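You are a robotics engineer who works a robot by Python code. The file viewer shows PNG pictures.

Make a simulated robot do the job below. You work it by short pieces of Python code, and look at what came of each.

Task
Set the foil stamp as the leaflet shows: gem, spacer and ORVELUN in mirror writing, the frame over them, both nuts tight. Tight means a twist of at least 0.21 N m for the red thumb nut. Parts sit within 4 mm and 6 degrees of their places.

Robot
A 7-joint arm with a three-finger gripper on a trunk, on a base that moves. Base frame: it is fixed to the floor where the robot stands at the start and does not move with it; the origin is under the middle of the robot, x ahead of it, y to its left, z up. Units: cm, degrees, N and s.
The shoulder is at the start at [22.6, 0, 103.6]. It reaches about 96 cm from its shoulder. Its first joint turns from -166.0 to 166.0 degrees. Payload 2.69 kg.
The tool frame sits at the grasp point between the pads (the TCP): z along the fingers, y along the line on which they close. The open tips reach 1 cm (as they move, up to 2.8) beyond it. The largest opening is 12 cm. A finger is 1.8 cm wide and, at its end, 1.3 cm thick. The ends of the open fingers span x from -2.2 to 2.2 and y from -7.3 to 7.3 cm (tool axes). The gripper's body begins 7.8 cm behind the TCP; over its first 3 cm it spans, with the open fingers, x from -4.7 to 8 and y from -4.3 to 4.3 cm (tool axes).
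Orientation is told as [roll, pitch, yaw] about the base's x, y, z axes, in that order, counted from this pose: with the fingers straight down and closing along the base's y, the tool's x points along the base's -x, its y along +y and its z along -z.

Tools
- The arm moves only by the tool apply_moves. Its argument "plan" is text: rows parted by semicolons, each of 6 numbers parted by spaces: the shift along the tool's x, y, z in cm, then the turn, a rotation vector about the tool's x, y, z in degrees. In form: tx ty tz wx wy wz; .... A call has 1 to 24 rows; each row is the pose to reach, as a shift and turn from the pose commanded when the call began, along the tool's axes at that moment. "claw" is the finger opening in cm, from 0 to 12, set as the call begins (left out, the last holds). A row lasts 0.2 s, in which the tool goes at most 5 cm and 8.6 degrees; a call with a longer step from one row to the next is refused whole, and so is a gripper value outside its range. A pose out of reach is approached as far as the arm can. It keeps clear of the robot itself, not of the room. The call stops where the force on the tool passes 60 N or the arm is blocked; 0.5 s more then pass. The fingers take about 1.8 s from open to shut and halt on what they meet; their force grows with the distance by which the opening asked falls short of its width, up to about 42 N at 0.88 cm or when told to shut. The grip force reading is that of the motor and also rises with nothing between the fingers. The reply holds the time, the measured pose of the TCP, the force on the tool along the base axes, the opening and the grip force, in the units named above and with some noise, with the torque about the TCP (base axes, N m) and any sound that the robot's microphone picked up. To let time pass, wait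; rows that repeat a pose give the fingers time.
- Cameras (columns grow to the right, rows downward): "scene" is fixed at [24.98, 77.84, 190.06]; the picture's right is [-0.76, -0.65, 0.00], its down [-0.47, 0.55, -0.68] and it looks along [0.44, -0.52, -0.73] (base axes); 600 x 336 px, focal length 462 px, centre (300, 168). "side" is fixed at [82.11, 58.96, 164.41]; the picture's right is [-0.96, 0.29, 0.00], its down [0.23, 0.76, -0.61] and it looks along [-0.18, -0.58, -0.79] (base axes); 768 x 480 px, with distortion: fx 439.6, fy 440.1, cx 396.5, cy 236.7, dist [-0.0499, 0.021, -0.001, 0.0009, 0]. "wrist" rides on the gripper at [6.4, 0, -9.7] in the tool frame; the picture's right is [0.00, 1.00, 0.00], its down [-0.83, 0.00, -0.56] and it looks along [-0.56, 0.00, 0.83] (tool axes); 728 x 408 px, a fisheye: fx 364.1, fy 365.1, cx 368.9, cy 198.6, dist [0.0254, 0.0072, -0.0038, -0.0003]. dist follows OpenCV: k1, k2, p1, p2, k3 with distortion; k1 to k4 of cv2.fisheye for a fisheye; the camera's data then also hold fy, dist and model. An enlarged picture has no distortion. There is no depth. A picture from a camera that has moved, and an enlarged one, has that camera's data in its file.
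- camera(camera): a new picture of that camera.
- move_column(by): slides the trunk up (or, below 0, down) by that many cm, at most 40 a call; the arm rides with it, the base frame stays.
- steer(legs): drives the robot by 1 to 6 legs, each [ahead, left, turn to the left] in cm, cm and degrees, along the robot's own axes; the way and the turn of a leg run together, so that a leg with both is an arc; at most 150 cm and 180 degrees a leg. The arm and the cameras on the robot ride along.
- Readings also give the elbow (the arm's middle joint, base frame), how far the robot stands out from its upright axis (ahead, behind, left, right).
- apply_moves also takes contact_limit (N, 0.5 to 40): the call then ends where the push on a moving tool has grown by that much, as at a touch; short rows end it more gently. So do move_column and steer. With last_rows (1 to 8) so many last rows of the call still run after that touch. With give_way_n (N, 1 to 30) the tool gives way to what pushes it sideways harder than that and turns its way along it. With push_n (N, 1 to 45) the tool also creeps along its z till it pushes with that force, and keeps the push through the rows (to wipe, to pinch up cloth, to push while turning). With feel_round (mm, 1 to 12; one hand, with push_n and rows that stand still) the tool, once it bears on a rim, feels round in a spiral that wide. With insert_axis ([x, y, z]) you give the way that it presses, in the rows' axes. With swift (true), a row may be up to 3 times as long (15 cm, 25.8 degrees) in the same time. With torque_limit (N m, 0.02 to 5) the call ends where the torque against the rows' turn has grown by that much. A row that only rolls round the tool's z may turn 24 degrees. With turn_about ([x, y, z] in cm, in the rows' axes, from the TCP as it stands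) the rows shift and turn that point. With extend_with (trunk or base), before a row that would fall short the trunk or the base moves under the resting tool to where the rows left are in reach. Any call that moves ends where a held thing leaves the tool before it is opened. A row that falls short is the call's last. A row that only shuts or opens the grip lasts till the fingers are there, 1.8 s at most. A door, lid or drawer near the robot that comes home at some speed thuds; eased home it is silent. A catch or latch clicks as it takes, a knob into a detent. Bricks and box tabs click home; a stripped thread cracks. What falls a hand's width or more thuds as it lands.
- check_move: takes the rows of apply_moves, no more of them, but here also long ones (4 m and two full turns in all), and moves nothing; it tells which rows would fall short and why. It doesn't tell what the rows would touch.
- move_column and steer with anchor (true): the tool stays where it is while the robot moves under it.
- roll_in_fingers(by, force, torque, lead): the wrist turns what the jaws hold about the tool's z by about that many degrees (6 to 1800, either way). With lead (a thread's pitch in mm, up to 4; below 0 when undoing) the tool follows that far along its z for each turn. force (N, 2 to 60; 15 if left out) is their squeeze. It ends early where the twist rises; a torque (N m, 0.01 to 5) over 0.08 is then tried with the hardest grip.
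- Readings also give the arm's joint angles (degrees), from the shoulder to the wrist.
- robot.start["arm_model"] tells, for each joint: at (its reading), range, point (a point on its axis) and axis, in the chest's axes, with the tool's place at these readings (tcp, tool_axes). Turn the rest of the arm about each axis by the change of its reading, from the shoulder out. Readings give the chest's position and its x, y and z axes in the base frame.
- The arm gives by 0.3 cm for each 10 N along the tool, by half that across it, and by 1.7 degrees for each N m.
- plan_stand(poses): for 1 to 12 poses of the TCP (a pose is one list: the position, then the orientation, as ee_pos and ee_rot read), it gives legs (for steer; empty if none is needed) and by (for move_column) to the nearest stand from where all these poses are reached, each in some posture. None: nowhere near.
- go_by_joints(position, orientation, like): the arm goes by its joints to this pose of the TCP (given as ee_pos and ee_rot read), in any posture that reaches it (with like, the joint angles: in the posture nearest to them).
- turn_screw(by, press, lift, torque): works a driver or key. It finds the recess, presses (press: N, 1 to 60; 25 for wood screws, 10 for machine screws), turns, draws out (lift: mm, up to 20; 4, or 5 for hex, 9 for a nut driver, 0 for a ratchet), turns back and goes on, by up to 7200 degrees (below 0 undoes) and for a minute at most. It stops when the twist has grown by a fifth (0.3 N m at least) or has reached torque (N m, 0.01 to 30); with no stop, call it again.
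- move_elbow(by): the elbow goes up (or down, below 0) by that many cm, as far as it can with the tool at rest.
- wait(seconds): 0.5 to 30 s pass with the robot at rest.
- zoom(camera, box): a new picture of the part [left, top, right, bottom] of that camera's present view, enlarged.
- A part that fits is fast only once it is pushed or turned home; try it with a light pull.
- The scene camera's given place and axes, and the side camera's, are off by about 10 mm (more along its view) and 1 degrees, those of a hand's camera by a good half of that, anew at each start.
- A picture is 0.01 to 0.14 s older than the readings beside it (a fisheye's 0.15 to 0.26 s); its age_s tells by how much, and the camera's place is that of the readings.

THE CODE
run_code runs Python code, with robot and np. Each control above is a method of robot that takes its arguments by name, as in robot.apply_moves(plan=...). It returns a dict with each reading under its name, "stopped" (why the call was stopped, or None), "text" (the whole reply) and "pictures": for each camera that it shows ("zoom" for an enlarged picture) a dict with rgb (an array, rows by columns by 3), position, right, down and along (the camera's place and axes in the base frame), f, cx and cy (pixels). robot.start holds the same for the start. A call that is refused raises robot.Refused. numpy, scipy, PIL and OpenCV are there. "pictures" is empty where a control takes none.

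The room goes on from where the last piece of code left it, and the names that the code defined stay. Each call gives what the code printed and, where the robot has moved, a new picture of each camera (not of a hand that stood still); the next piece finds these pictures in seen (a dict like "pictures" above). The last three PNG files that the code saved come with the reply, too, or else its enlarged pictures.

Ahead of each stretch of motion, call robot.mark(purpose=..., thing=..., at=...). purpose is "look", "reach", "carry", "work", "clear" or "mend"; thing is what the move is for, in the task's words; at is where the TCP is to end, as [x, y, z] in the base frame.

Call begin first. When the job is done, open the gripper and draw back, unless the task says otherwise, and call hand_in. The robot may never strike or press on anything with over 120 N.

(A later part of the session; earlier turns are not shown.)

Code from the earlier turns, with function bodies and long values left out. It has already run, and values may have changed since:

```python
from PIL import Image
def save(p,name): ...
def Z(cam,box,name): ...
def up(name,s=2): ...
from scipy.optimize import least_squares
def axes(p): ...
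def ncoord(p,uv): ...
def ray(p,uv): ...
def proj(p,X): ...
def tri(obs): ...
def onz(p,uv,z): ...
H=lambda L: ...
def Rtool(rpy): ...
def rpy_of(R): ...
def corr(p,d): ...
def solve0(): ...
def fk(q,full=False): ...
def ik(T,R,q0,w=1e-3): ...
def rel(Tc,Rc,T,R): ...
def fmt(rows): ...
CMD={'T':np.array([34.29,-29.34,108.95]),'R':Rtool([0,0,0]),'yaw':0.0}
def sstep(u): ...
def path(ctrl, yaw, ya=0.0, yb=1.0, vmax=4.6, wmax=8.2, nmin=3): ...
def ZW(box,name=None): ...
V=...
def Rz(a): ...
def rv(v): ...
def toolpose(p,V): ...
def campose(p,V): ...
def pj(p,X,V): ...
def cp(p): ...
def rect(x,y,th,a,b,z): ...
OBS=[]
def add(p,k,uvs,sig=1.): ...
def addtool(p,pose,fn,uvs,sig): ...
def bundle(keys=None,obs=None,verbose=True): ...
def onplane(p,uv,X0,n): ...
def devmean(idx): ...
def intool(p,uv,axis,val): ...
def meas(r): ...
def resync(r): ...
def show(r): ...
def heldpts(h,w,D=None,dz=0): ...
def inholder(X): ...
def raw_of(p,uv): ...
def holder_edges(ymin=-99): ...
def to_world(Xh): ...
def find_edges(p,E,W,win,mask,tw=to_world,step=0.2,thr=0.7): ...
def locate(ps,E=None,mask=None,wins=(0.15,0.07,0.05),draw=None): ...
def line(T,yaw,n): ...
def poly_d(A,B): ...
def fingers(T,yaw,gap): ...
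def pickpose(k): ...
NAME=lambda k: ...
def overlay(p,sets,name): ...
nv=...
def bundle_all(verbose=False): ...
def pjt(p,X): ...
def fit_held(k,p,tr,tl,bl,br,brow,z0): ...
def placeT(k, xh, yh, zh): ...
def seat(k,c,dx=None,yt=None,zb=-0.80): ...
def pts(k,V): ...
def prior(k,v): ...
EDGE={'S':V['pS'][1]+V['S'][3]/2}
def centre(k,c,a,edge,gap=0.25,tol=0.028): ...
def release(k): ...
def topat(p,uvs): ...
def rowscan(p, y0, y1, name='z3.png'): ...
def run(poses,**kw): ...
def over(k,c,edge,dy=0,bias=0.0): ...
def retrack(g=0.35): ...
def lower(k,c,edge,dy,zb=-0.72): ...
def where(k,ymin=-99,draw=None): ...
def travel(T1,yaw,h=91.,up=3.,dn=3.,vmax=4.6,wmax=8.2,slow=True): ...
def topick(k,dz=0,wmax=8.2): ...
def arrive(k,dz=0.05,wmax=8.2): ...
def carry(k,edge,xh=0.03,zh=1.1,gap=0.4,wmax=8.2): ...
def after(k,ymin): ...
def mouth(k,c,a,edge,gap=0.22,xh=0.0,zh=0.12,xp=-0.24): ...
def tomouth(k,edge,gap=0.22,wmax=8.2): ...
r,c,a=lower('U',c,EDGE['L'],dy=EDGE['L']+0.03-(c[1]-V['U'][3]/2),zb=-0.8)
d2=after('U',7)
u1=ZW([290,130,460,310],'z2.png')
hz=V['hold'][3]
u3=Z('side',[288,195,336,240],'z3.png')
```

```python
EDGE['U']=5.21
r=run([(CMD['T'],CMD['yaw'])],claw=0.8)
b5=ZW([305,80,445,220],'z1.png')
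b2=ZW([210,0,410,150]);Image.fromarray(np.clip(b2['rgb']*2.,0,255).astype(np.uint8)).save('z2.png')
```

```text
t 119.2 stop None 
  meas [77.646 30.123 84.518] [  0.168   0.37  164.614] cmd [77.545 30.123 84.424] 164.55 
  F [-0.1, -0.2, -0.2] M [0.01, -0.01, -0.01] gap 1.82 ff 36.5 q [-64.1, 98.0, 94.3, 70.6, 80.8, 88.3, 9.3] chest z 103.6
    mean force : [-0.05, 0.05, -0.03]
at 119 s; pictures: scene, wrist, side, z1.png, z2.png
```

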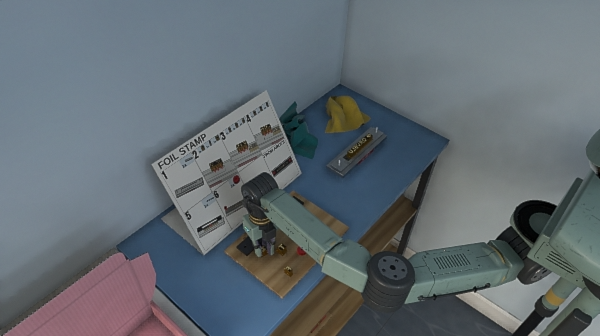

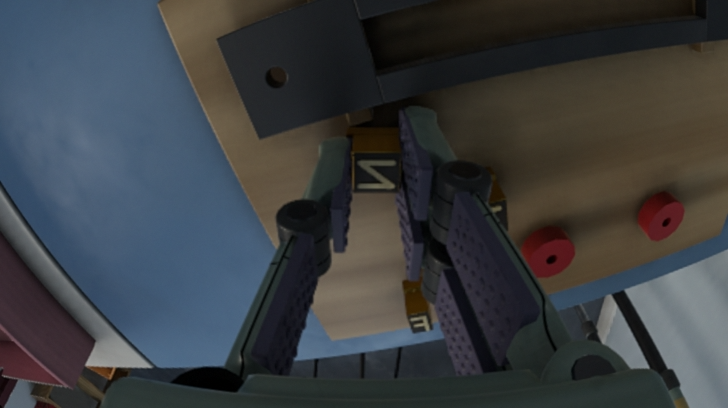

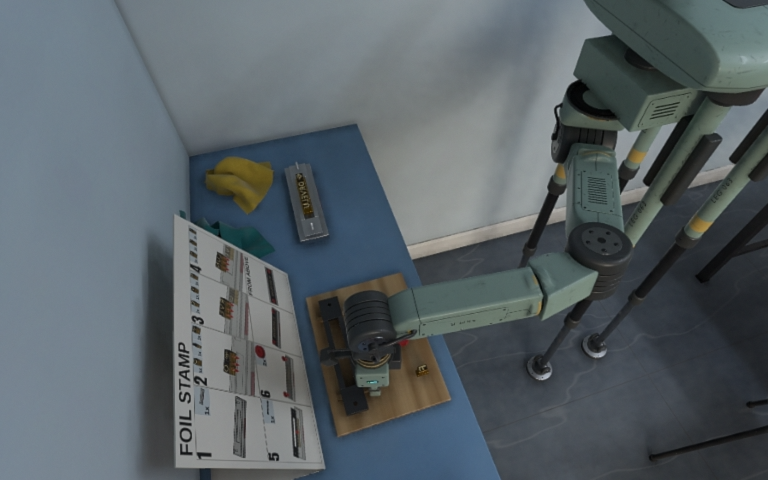

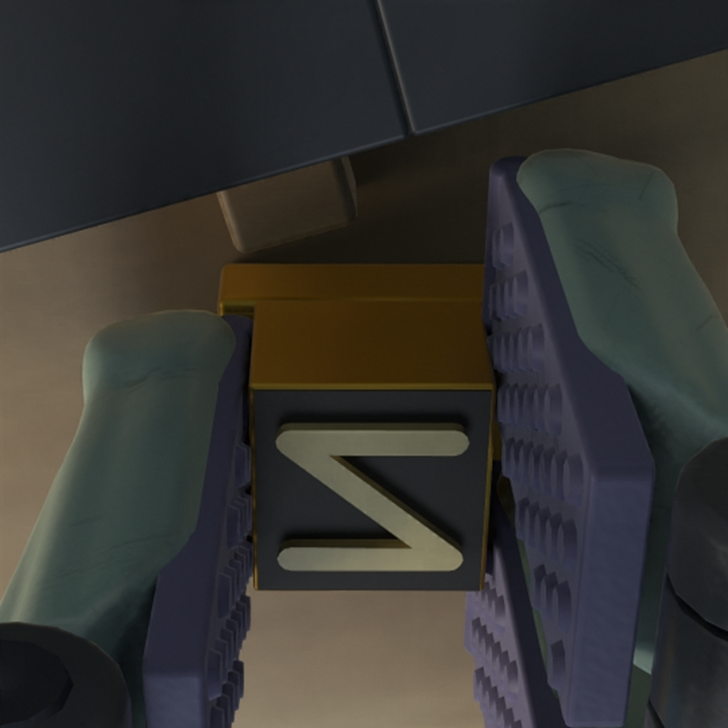

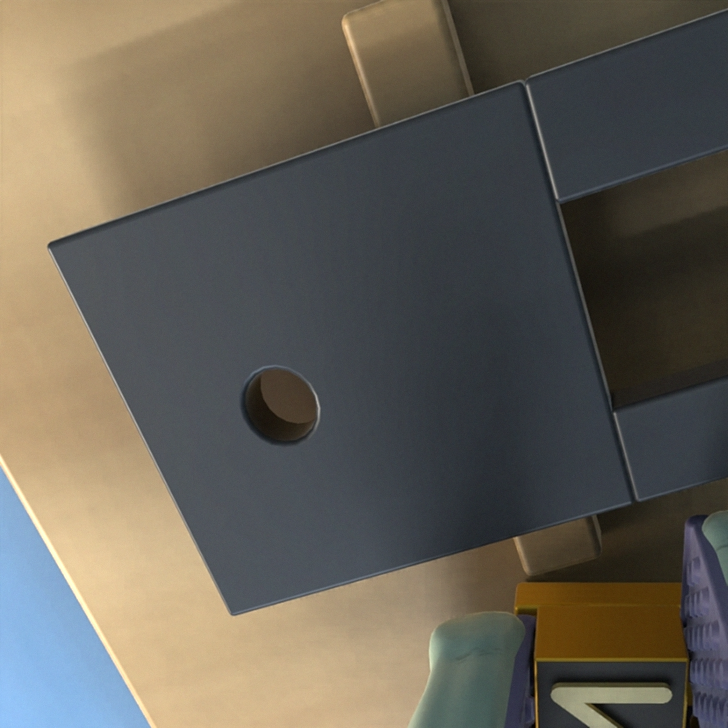

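```python
fit_held('N',b5,(495,387),(251,386),(255,590),(486,591),264,1.58)
fr2=b2
def carry(k,edge,xh=0.03,zh=1.1,gap=0.4,wmax=8.2):
    robot.mark(purpose='carry',thing=NAME(k),at=list(placeT(k,0,edge+V[k][3]/2,-0.7)))
    pp=travel(placeT(k,xh,edge+V[k][3]/2+gap,zh),90.3+V['h'+k][5],h=92.3,up=2.8,dn=2.6,vmax=4.4,wmax=wmax)
    assert len(pp)<=24,len(pp)
    st=pts('stud',V)[0];P=np.array([CMD['T']]+[p for p,y in pp])
    for A,B in zip(P[:-1],P[1:]):
        for t in np.linspace(0,1,6):
            Q=A+t*(B-A)
            if np.linalg.norm(Q[:2]-st[:2])<3.2: assert Q[2]-3.9>st[2]+0.8,Q
    return run(pp)
r=carry('N',EDGE['U'],xh=-0.28,zh=1.2,gap=0.4)
c,a=where('N',7)
d2=ZW([305,80,445,220],'z1.png');print(topat(d2,[(360,300)]))
def sidecheck(k,name='z3.png'):
    u3=Z('side',[294,203,330,229],name);u3['cam']='side';T,R=toolpose(d2,V)
    print('pred top',pj(u3,heldpts(V['h'+k],V[k][3])@R.T+T,V).round(1).tolist(),'bottom',pj(u3,heldpts(V['h'+k],V[k][3],2.39,2.32)@R.T+T,V).round(1).tolist())
    Image.fromarray(np.clip(u3['rgb']*1.7,0,255).astype(np.uint8)).save(name);return u3
u3=sidecheck('N');print('U edge pred',pj(d2,to_world([0,5.2,1.52]),V))
```

```text
held N [ 0.089 -0.006  1.521 -0.077 -0.645 -0.121  1.753] res [ 0.3 -0.3  0.3  0.3  1.   0.2 -1.5 -0.4  0.  -1. ]
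t 123.1 stop None 
  meas [ 81.671 -14.441  87.283] [ 0.083  0.028 90.209] cmd [ 81.787 -14.501  87.333] 90.18 
  F [-1.2, 0.4, -0.3] M [0.0, 0.02, -0.02] gap 1.82 ff 36.5 q [-24.3, 99.6, 91.3, 75.4, 80.3, 91.2, 38.7] chest z 103.6
locate n 122 med px 1.29 dev [-0.175  0.044 -0.179  0.004  0.093  0.034] prior [-0.114  0.062 -0.047 -0.028  0.083  0.03 ]
N bottom centre in holder [-0.461  6.532  1.021] edges y 5.655 7.408 ang 0.14
[[-0.389  5.75   1.52 ]]
pred top [[384.5, 48.1], [275.7, 72.5], [295.1, 150.2], [404.9, 125.2]] bottom [[424.7, 139.8], [280.4, 172.7], [299.5, 250.0], [445.2, 216.5]]
U edge pred [[311.878 235.701]]
at 123 s; pictures: scene, wrist, side, z1.png, z3.png
```

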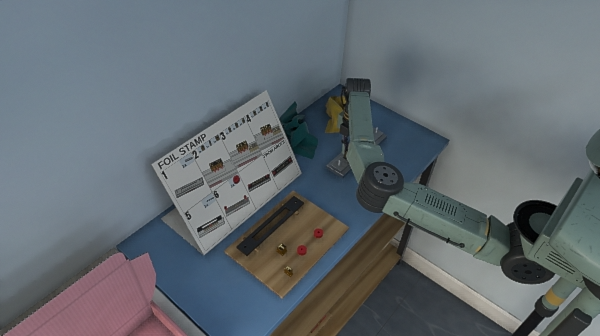

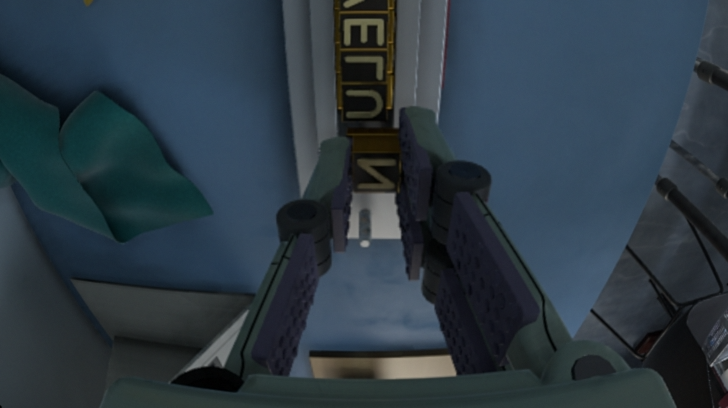

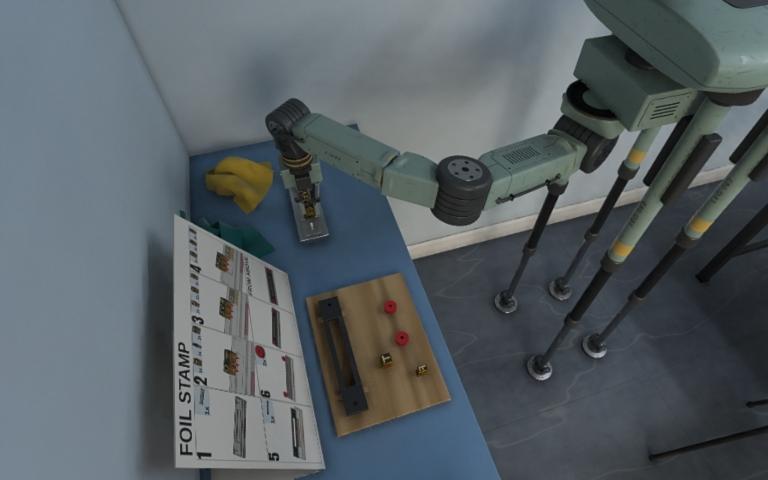

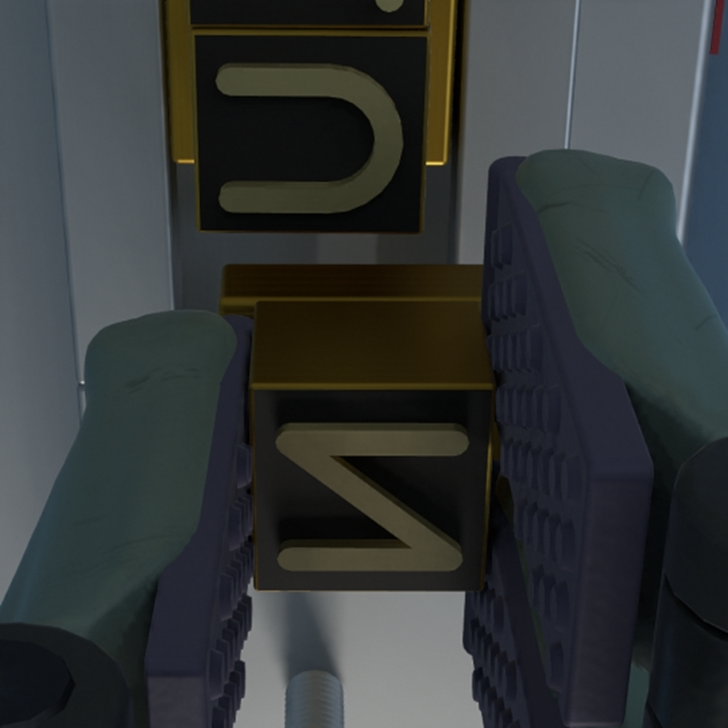

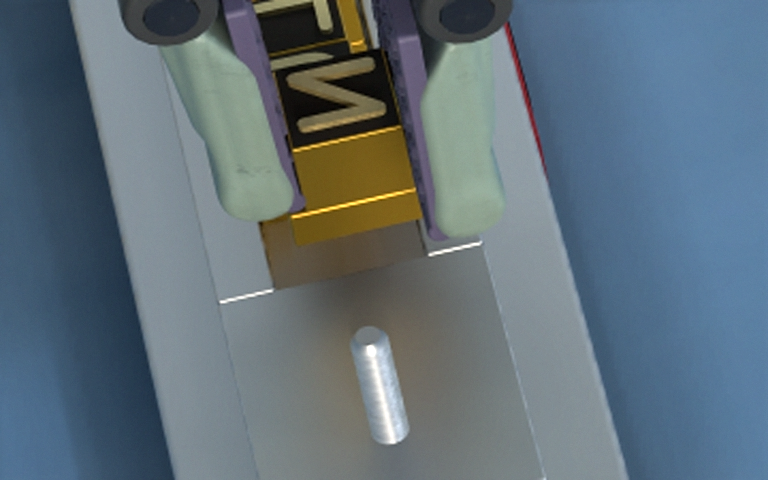

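```python
T=CMD['T'].copy();y=CMD['yaw'];d=np.array([0.02-c[0],6.245-c[1],0.14-c[2]])
f=[(0.15,0.35),(0.3,0.75),(0.42,0.97),(0.72,1),(0.95,1),(1,1)]
r=run([(T+d*[p,q,q],y) for p,q in f],contact_limit=5)
c,a=where('N',7)
d2=ZW([305,80,445,220],'z1.png')
u3=sidecheck('N');print('U edge pred',pj(d2,to_world([0,5.2,1.52]),V))
```

```text
t 124.6 stop None 
  meas [ 82.123 -14.877  86.529] [ 0.103 -0.085 90.095] cmd [ 82.268 -14.787  86.453] 90.18 
  F [-1.6, -0.7, -0.1] M [-0.04, 0.03, -0.01] gap 1.82 ff 36.4 q [-23.2, 99.0, 91.9, 74.0, 80.8, 90.8, 39.2] chest z 103.6
locate n 130 med px 0.74 dev [-0.206 -0.115 -0.072  0.109  0.112 -0.076] prior [-0.144 -0.084  0.081  0.085  0.104 -0.083]
N bottom centre in holder [-0.014  6.091  0.248] edges y 5.215 6.968 ang 0.03
pred top [[359.3, 66.7], [251.2, 90.9], [270.0, 168.0], [379.1, 143.4]] bottom [[399.8, 157.6], [256.4, 190.2], [274.9, 267.0], [419.6, 233.9]]
U edge pred [[369.378 328.866]]
at 125 s; pictures: scene, wrist, side, z1.png, z3.png
```

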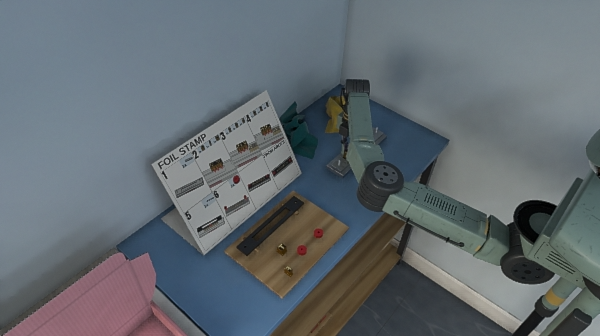

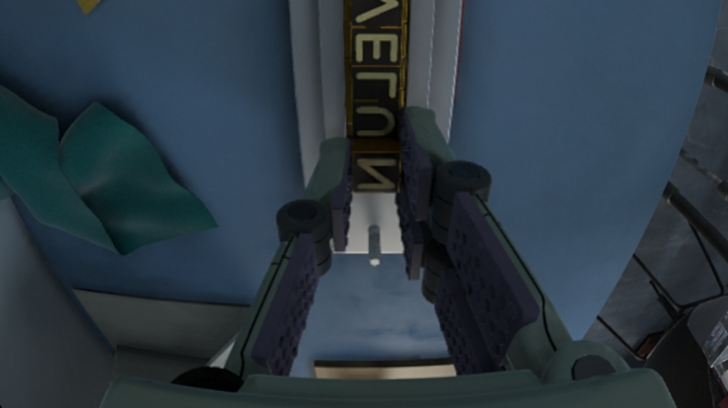

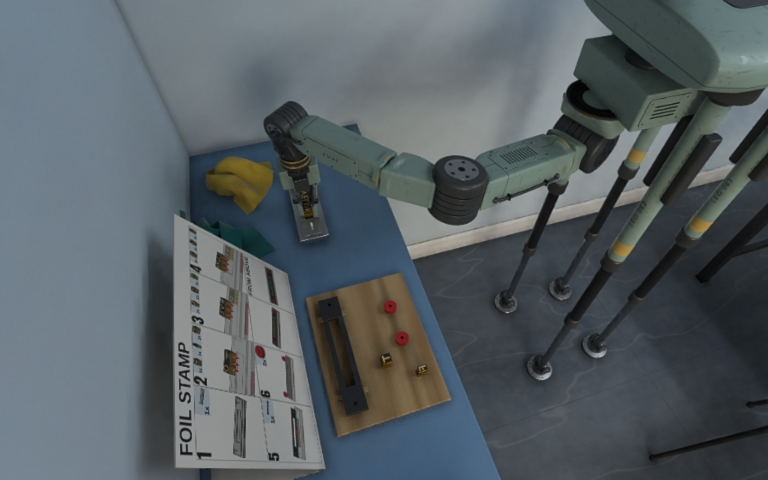

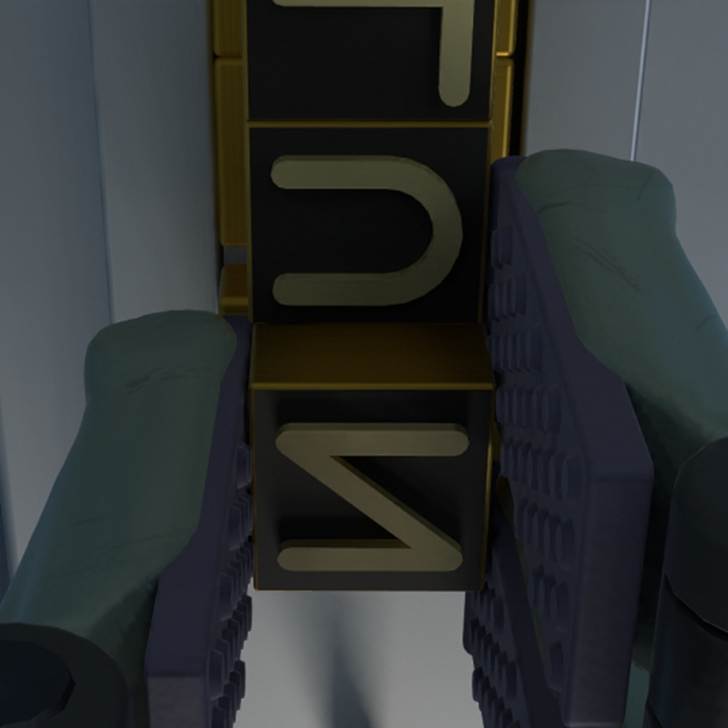

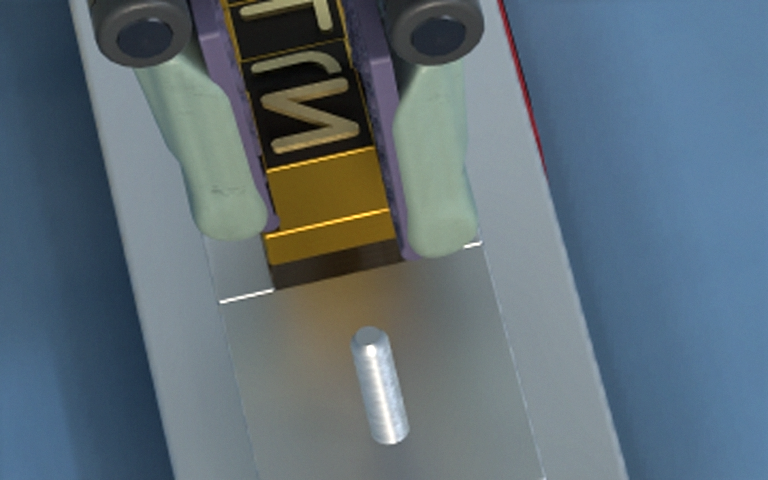

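```python
T=CMD['T'].copy();y=CMD['yaw'];dz=-0.82-c[2]
f=[(-0.02,0.07,0.1),(-0.03,0.1,0.27),(-0.05,0.11,0.5),(-0.08,0.12,0.72),(-0.1,0.13,0.88),(-0.1,0.14,0.97),(-0.1,0.14,1)]
r=run([(T+[p,q,dz*w],y) for p,q,w in f],contact_limit=7)
c,a=where('N',7)
d2=ZW([305,80,445,220],'z1.png')
```

```text
t 126.4 stop None 
  meas [ 82.093 -14.52   85.491] [ 0.023 -0.131 90.297] cmd [ 82.168 -14.647  85.385] 90.18 
  F [-1.6, 1.0, -0.4] M [0.01, 0.02, 0.01] gap 1.82 ff 37.1 q [-23.8, 98.3, 92.5, 74.8, 81.4, 89.9, 38.9] chest z 103.6
locate n 123 med px 0.77 dev [-0.133  0.065 -0.016  0.098  0.034  0.125] prior [-0.077  0.133  0.107  0.131  0.024  0.119]
N bottom centre in holder [-0.034  6.411 -0.764] edges y 5.534 7.287 ang 0.23
at 126 s; pictures: scene, wrist, side, z1.png
```

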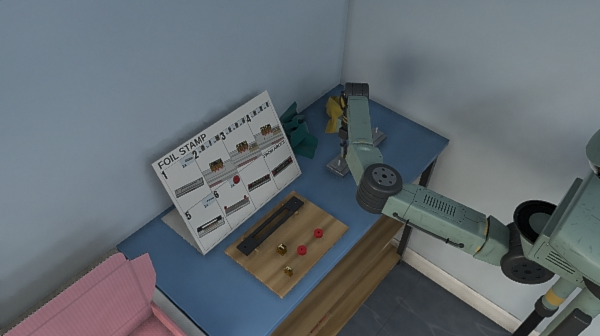

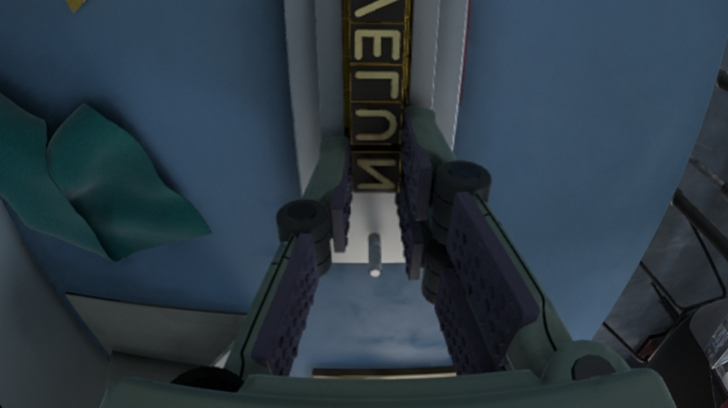

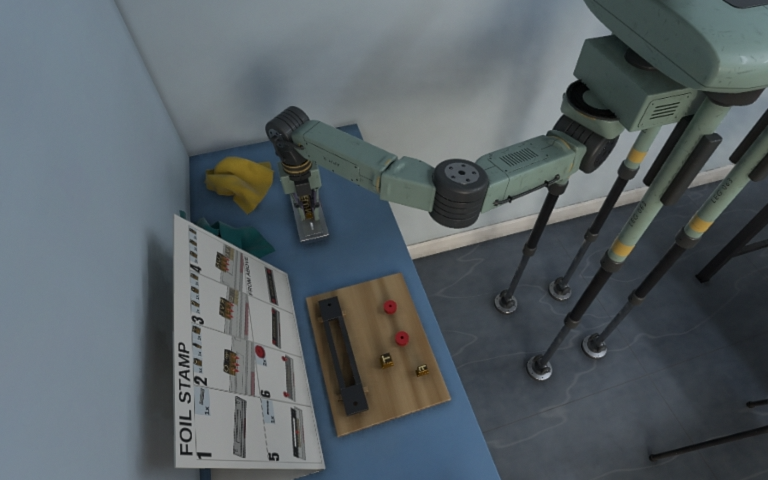

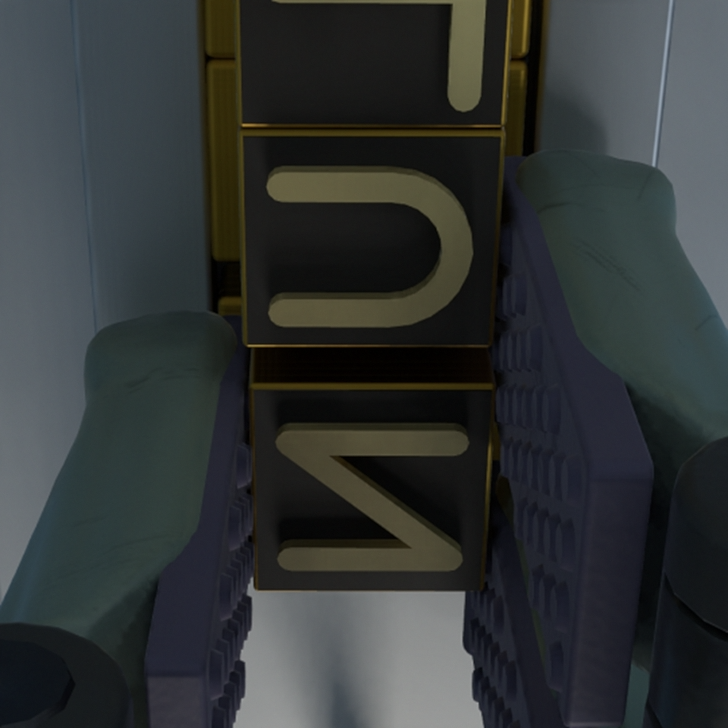

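```python
T=CMD['T'].copy();y=CMD['yaw']
r=run([(T+[0,-0.12,0],y),(T+[0,-0.2,0],y)])
r=release('N')
d2=after('N',7);rowscan(d2,1.4,7.8)
V['dev%d'%fr2['idx']]=devmean(fr2['idx'])
add(fr2,'fc',[(47,244),(231,616)],1.5);add(fr2,'fseam',[(526,80),(636,502)],1.5);add(fr2,'fw',[(559,203),(613,408)],1.5);add(fr2,'fh',[(281,405)],1.5)
dk=sorted({'dev%d'%o[0]['idx'] for o in OBS if o[1][0]=='f' and 'idx' in o[0]});print(dk)
bundle(['frame','fdim','dev%d'%fr2['idx']],obs=[o for o in OBS if o[1][0]=='f'])
f=V['frame'];Rf=Rz(f[2]);F0=np.array([f[0],f[1],f[3]])
print('hole',[(Rf.T@(onz(cp(fr2),u,f[3])-F0)).round(3) for u in [(241,403),(320,408),(277,366),(286,445)]])
fo=[o[0] for o in OBS if o[1]=='fseam'][0]
for u in [(371,141),(402,138),(604,528),(616,507)]: print('side',Rf.T@(onplane(fo,u,F0-Rf[:,0]*V['fdim'][0]/2,Rf[:,0])-F0))
print('stud dia',inholder([onz(cp(u1),u,hz+2.2) for u in [(344,668),(393,668)]]),inholder([onz(cp(u1),u,hz+2.406) for u in [(351,680),(387,680)]]))
p_=nv['nut2'][0];print('nut hole',[onz(cp(p_),u,V['znut'][0]).round(3) for u in [(594,344),(640,344),(617,320),(617,368)]])
```

```text
t 127.2 stop None 
  meas [ 82.128 -14.751  85.466] [ 0.261 -0.114 90.19 ] cmd [ 82.168 -14.847  85.385] 90.18 
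  F [-1.1, 1.3, -0.3] M [0.06, 0.03, 0.0] gap 1.82 ff 37.2 q [-23.3, 98.2, 92.5, 74.2, 81.3, 90.1, 39.1] chest z 103.6
t 127.7 stop None 
  meas [ 82.166 -14.828  85.541] [ 0.052  0.187 90.079] cmd [ 82.168 -14.847  85.385] 90.18 
  F [-0.9, 0.5, -0.3] M [0.05, -0.01, 0.0] gap 3.03 ff 0.0 q [-23.4, 98.2, 92.4, 74.4, 81.3, 89.8, 39.1] chest z 103.6
    mean force : [-0.95, 0.25, 0.08]
locate n 105 med px 1.01 dev [-0.011 -0.059  0.008 -0.204  0.055 -0.128] prior [-0.005  0.015  0.152 -0.187  0.052 -0.1  ]
gold lines at y [2.29 2.6  2.62 2.66 3.59 4.03 4.8  5.16 5.22 5.62 6.71]
['dev1', 'dev2', 'dev22', 'dev4', 'dev69']
cost 15.093557501278745 90
frame [82.232 21.755  0.798 82.158] +- [0.007 0.006 0.032 0.008]
fdim [ 4.148 24.745  2.054 14.768] +- [0.012 0.016 0.016 0.017]
dev69 [ 0.069 -0.062 -0.036 -0.304 -0.296  0.084] +- [0.013 0.017 0.038 0.158 0.155 0.105]
hole [array([ 0.137, 11.193,  0.   ]), array([-0.145, 10.403,  0.   ]), array([ 0.379, 10.665,  0.   ]), array([-0.407, 10.916,  0.   ])]
side [ -2.074 -12.366   0.019]
side [ -2.074 -12.358  -0.742]
side [-2.074 -7.38   0.001]
side [-2.074 -7.411 -0.701]
stud dia [[ 0.274 10.812  2.2  ]
 [-0.298 10.819  2.2  ]] [[ 0.196 10.776  2.406]
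 [-0.22  10.781  2.406]]
nut hole [array([69.983, 22.802, 82.068]), array([69.874, 22.153, 82.068]), array([70.241, 22.403, 82.068]), array([69.608, 22.555, 82.068])]
at 128 s; pictures: scene, wrist, side, z3.png
```

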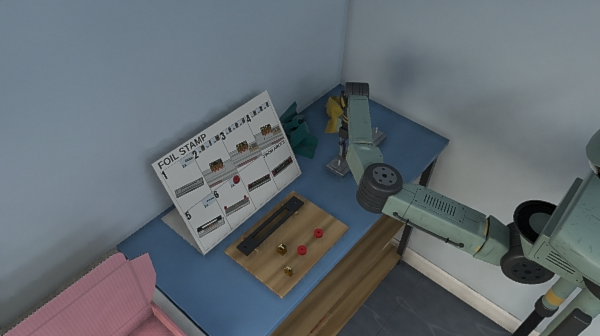

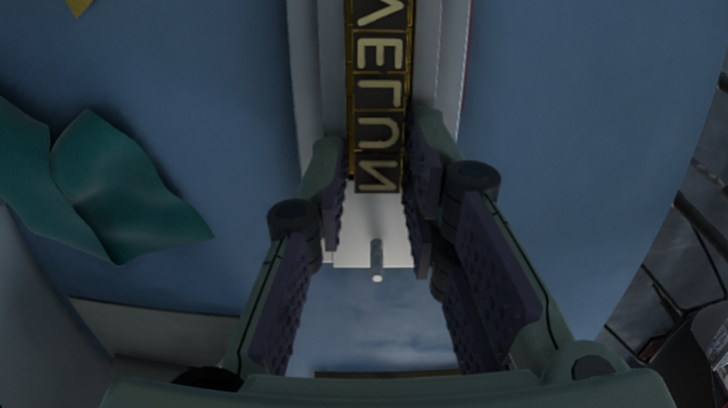

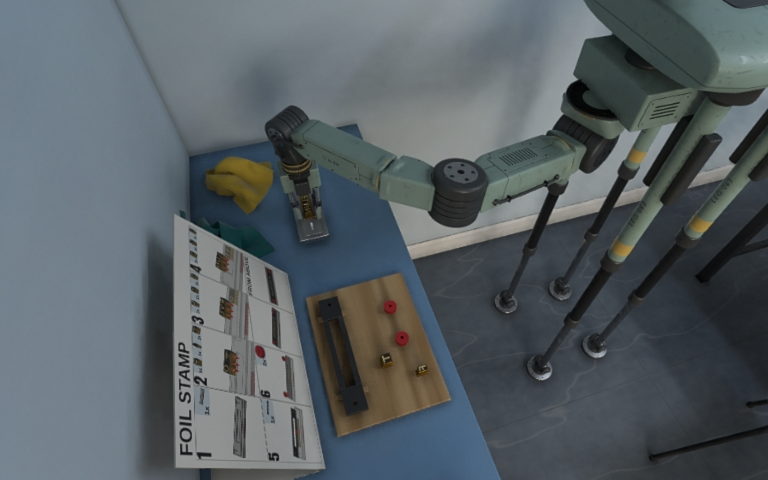

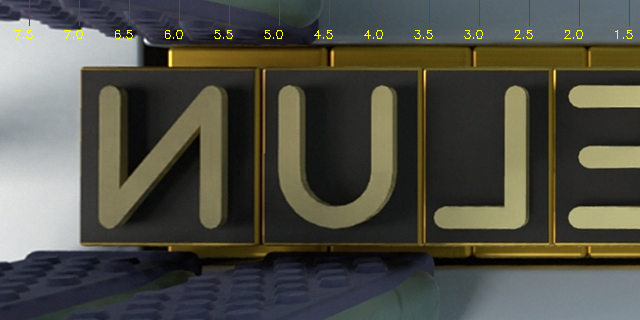

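```python
f=V['frame'];Tg=np.array([f[0],f[1],f[3]+1.8])
robot.mark(purpose='reach',thing='frame',at=list(Tg))
pp=travel(Tg,90+f[2],h=91.3,up=3.2,dn=3.0)
st=pts('stud',V)[0];P=np.array([CMD['T']]+[p for p,y in pp])
print(len(pp),min(Q[2]-2.95-st[2] for A,B in zip(P[:-1],P[1:]) for t in np.linspace(0,1,8) for Q in [A+t*(B-A)] if abs(Q[1]-st[1])<2.8))
r=run(pp,claw=5.6)
b1=ZW([255,40,505,290],'z1.png');V['dev%d'%b1['idx']]=devmean(b1['idx'])
e1=Z('side',[305,325,385,385],'z2.png')
```

```text
13 2.077674831950077
t 130.6 stop None 
  meas [82.157 21.81  83.935] [-0.128  0.165 90.595] cmd [82.232 21.755 83.958] 90.8 
  F [0.6, 0.2, -0.4] M [-0.01, 0.0, 0.02] gap 5.64 ff 0.0 q [-54.4, 95.7, 92.1, 68.3, 83.8, 90.0, 75.6] chest z 103.6
at 131 s; pictures: scene, wrist, side, z1.png, z2.png
```

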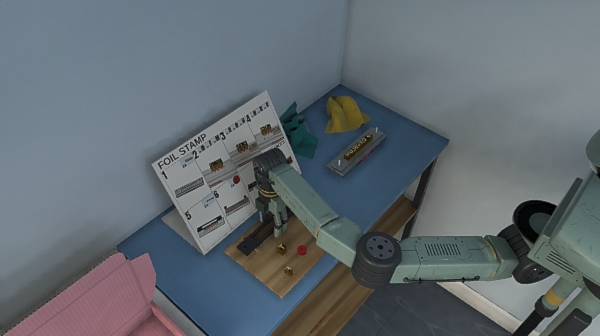

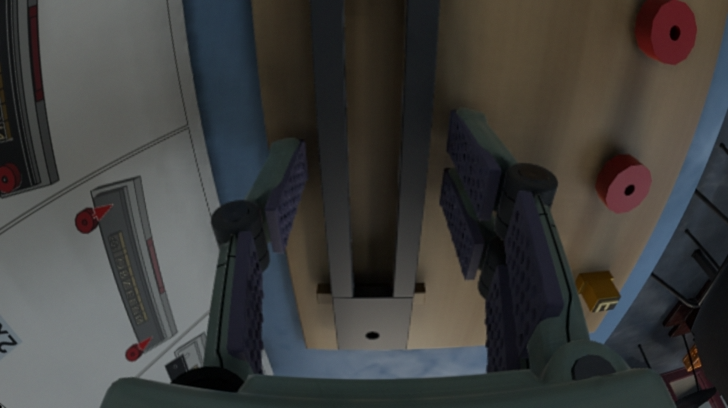

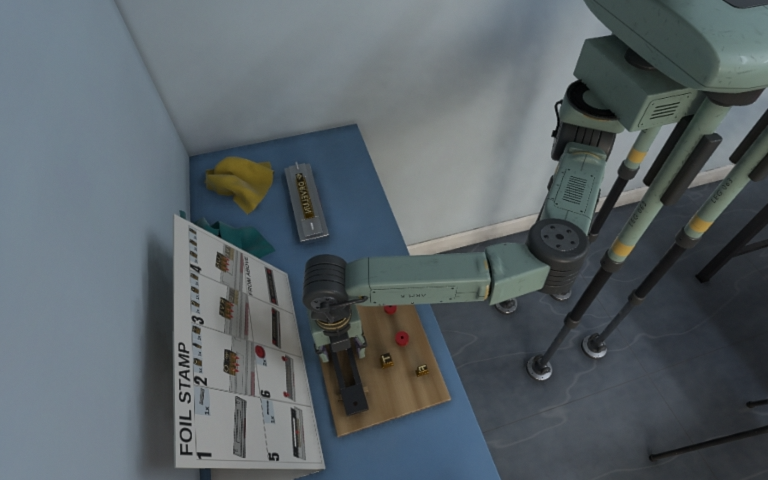

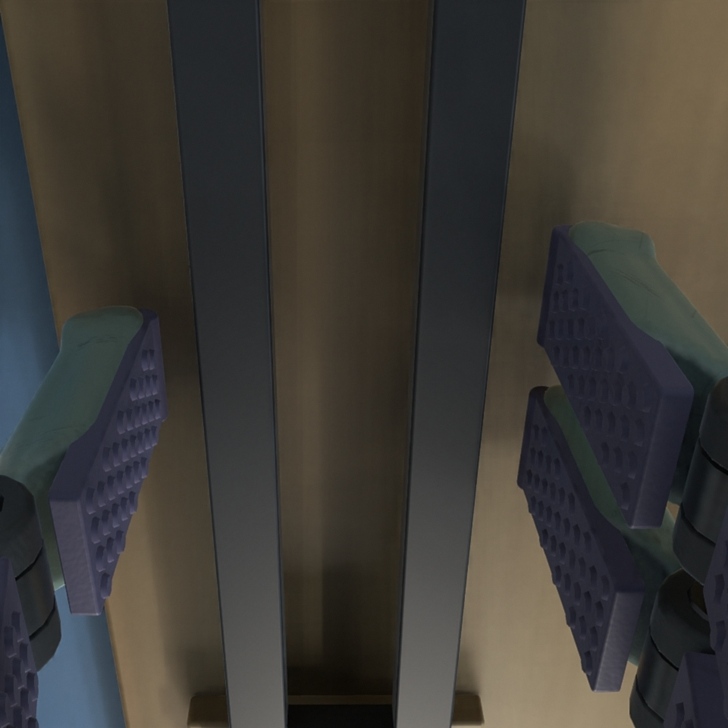

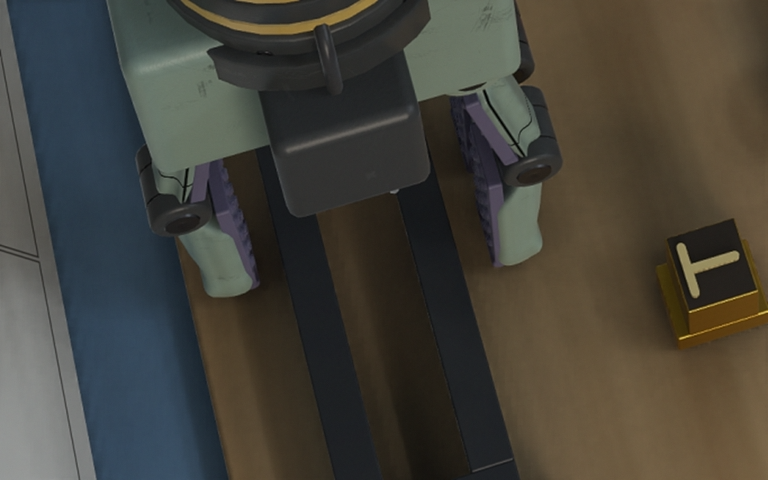

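```python
print('tips',intool(b1,(158,313),0,0.9),intool(b1,(553,230),0,2.2))
from scipy.optimize import brentq
zf=brentq(lambda z:np.linalg.norm(intool(b1,(525,0),2,z)-intool(b1,(166,0),2,z))-4.148,0,4);print('frame top in tool z',zf,intool(b1,(345.5,0),2,zf))
if 1.5<zf<1.9:
    r=run([(CMD['T'],CMD['yaw'])],claw=3.0)
    b5=ZW([280,0,480,200],'z1.png');b6=ZW([315,250,435,370],'z2.png')
```

```text
tips [ 0.9   -2.821  2.685] [2.2   2.811 2.626]
frame top in tool z 1.9186696078046366 [ 5.199 -0.135  1.919]
at 131 s; pictures: none, as the robot has not moved
```

```python
r=run([(CMD['T']+[0.08,0,-0.25],CMD['yaw'])])
r=run([(CMD['T'],CMD['yaw'])],claw=3.0)
b5=ZW([280,0,480,200],'z1.png');b6=ZW([315,250,435,370],'z2.png')
```

```text
t 131.1 stop None 
  meas [82.259 21.811 83.732] [-0.082  0.203 90.504] cmd [82.312 21.755 83.708] 90.8 
  F [-0.8, 0.5, 0.3] M [0.03, -0.01, 0.02] gap 5.64 ff 0.1 q [-54.2, 95.5, 92.2, 68.0, 83.9, 89.9, 75.8] chest z 103.6
t 132.1 stop None 
  meas [82.259 21.808 83.732] [-0.08   0.204 90.904] cmd [82.312 21.755 83.708] 90.8 
  F [0.2, 0.0, -0.6] M [0.0, -0.03, -0.01] gap 4.14 ff 40.1 q [-54.2, 95.5, 92.2, 68.0, 83.9, 89.9, 75.4] chest z 103.6
    mean force : [0.19, 0.25, 0.12]
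at 132 s; pictures: scene, wrist, side, z1.png, z2.png
```

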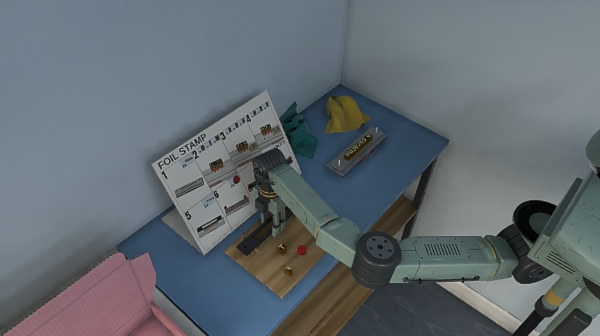

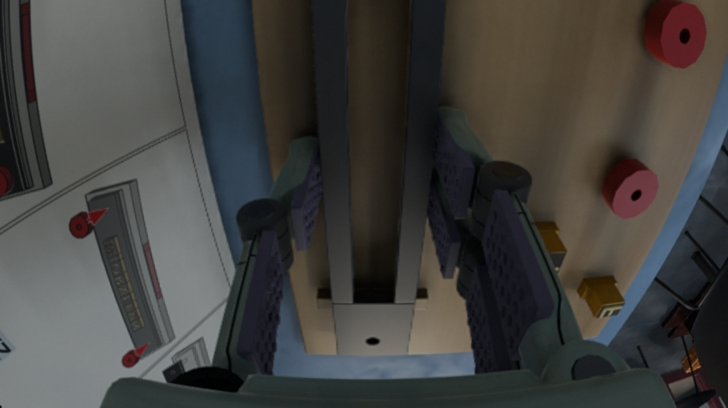

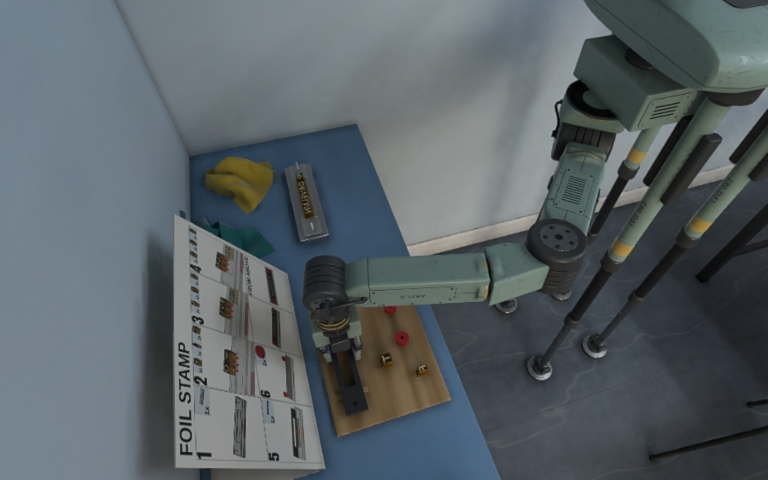

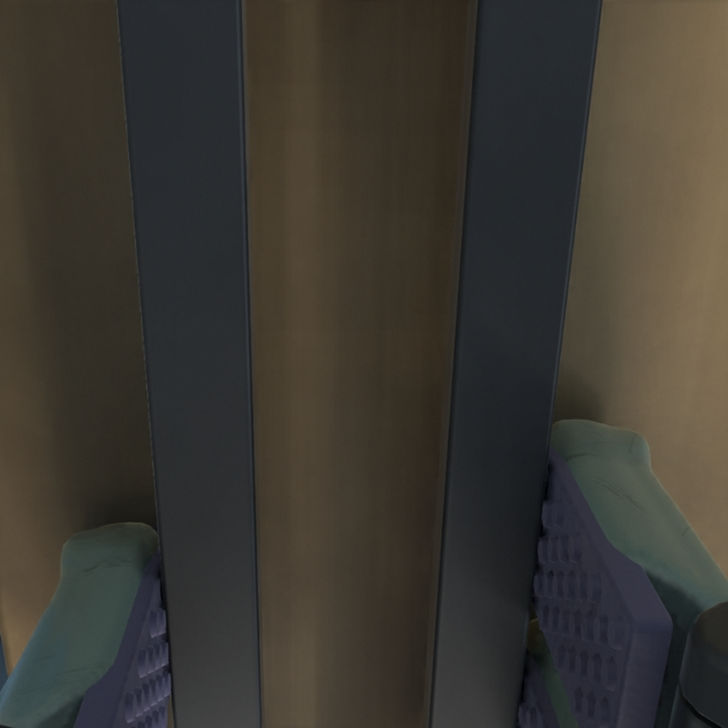

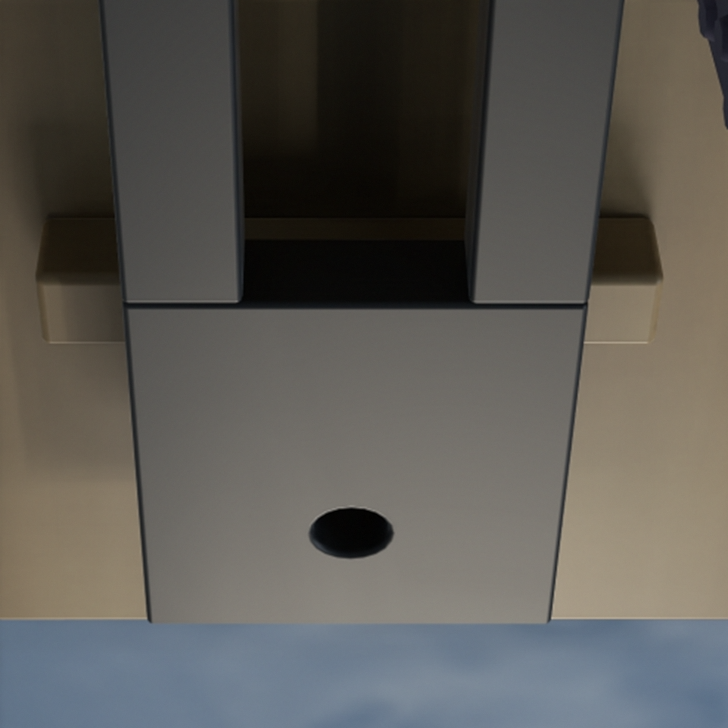

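```python
FW,FL,WW,WL=V['fdim'];HS=V['hdim'][7]/2;FT=0.72
def fpt(h,P): return np.atleast_2d(P)@rv(h[3:6]).T+h[:3]
def line_res(p,h,yy,uvs):
    q=pjt(p,fpt(h,[[5,yy,0],[-5,yy,0]]));t=q[1]-q[0];t/=np.linalg.norm(t);return (np.array(uvs)-q[0])@[-t[1],t[0]]
FP=[[-WL/2,-FW/2,0],[-WL/2,FW/2,0],[-WL/2,-WW/2,0],[-WL/2,WW/2,0],[-HS,0,0],[-FL/2,-FW/2,0],[-FL/2,FW/2,0]]
def fres(h,pa,pb,uv,lines):
    return np.concatenate([(pjt(pb,fpt(h,FP))-uv).ravel()/1.5]+[line_res(pa,h,yy,L)/1.5 for yy,L in zip((-FW/2,-WW/2,WW/2,FW/2),lines)])
uvF=[(123,305),(588,306),(242,305),(471,305),(351,533),(148,624),(552,624)];lnF=[[(116,0),(158,540)],[(244,0),(262,727)],[(475,0),(429,727)],[(603,0),(551,440)]]
s=least_squares(lambda h:np.r_[fres(h,b5,b6,uvF,lnF),h[3:]/0.3],[0,0,1.6,0,0,0]);hF=s.x;print(hF,s.fun.round(1))
yaw=90+V['hold'][2]+hF[5];R=Rtool([0,0,yaw])
def frameT(x,y,z): return to_world([x,y,z+FT])[0]-R@hF[:3]
robot.mark(purpose='carry',thing='frame',at=list(frameT(0,0,0.5)))
pp=travel(frameT(0.05,0,2.406+0.9),yaw,h=90.3,up=2.5,dn=1.0,vmax=3.6)
print([(round(p[1],1),round(p[2],1)) for p,y in pp])
r=run(pp)
b7=ZW([280,0,480,200],'z1.png');b8=ZW([315,250,435,370],'z2.png')
u3=Z('side',[268,152,348,248],'z3.png');u3['cam']='side'
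```

```text
[ 0.059 -0.013  1.452 -0.048 -0.059  0.049] [ 0.7 -0.2 -0.  -0.6 -0.5 -0.1 -0.   0.   0.4  0.1  0.9  0.4 -1.3  0.4  0.6  1.  -3.1 -0.9  3.1  0.5 -0.6 -0.7 -0.2 -0.2  0.2]
[(np.float64(21.8), np.float64(84.9)), (np.float64(20.9), np.float64(87.0)), (np.float64(17.9), np.float64(88.6)), (np.float64(14.6), np.float64(89.5)), (np.float64(11.2), np.float64(89.9)), (np.float64(7.8), np.float64(90.1)), (np.float64(4.4), np.float64(90.3)), (np.float64(1.0), np.float64(90.3)), (np.float64(-2.4), np.float64(90.3)), (np.float64(-5.8), np.float64(90.3)), (np.float64(-9.2), np.float64(90.2)), (np.float64(-12.6), np.float64(90.1)), (np.float64(-16.0), np.float64(89.8)), (np.float64(-19.0), np.float64(89.4)), (np.float64(-20.9), np.float64(88.8)), (np.float64(-21.0), np.float64(88.1)), (np.float64(-21.0), np.float64(87.8))]
t 135.8 stop None 
  meas [ 82.113 -20.962  87.885] [-0.053  0.001 90.435] cmd [ 82.129 -20.991  87.8  ] 90.24 
  F [-0.3, -0.7, -2.3] M [0.04, 0.0, 0.02] gap 4.14 ff 41.8 q [-15.0, 99.5, 91.4, 68.2, 80.7, 92.2, 36.3] chest z 103.61
at 136 s; pictures: scene, wrist, side, z1.png, z2.png, z3.png
```

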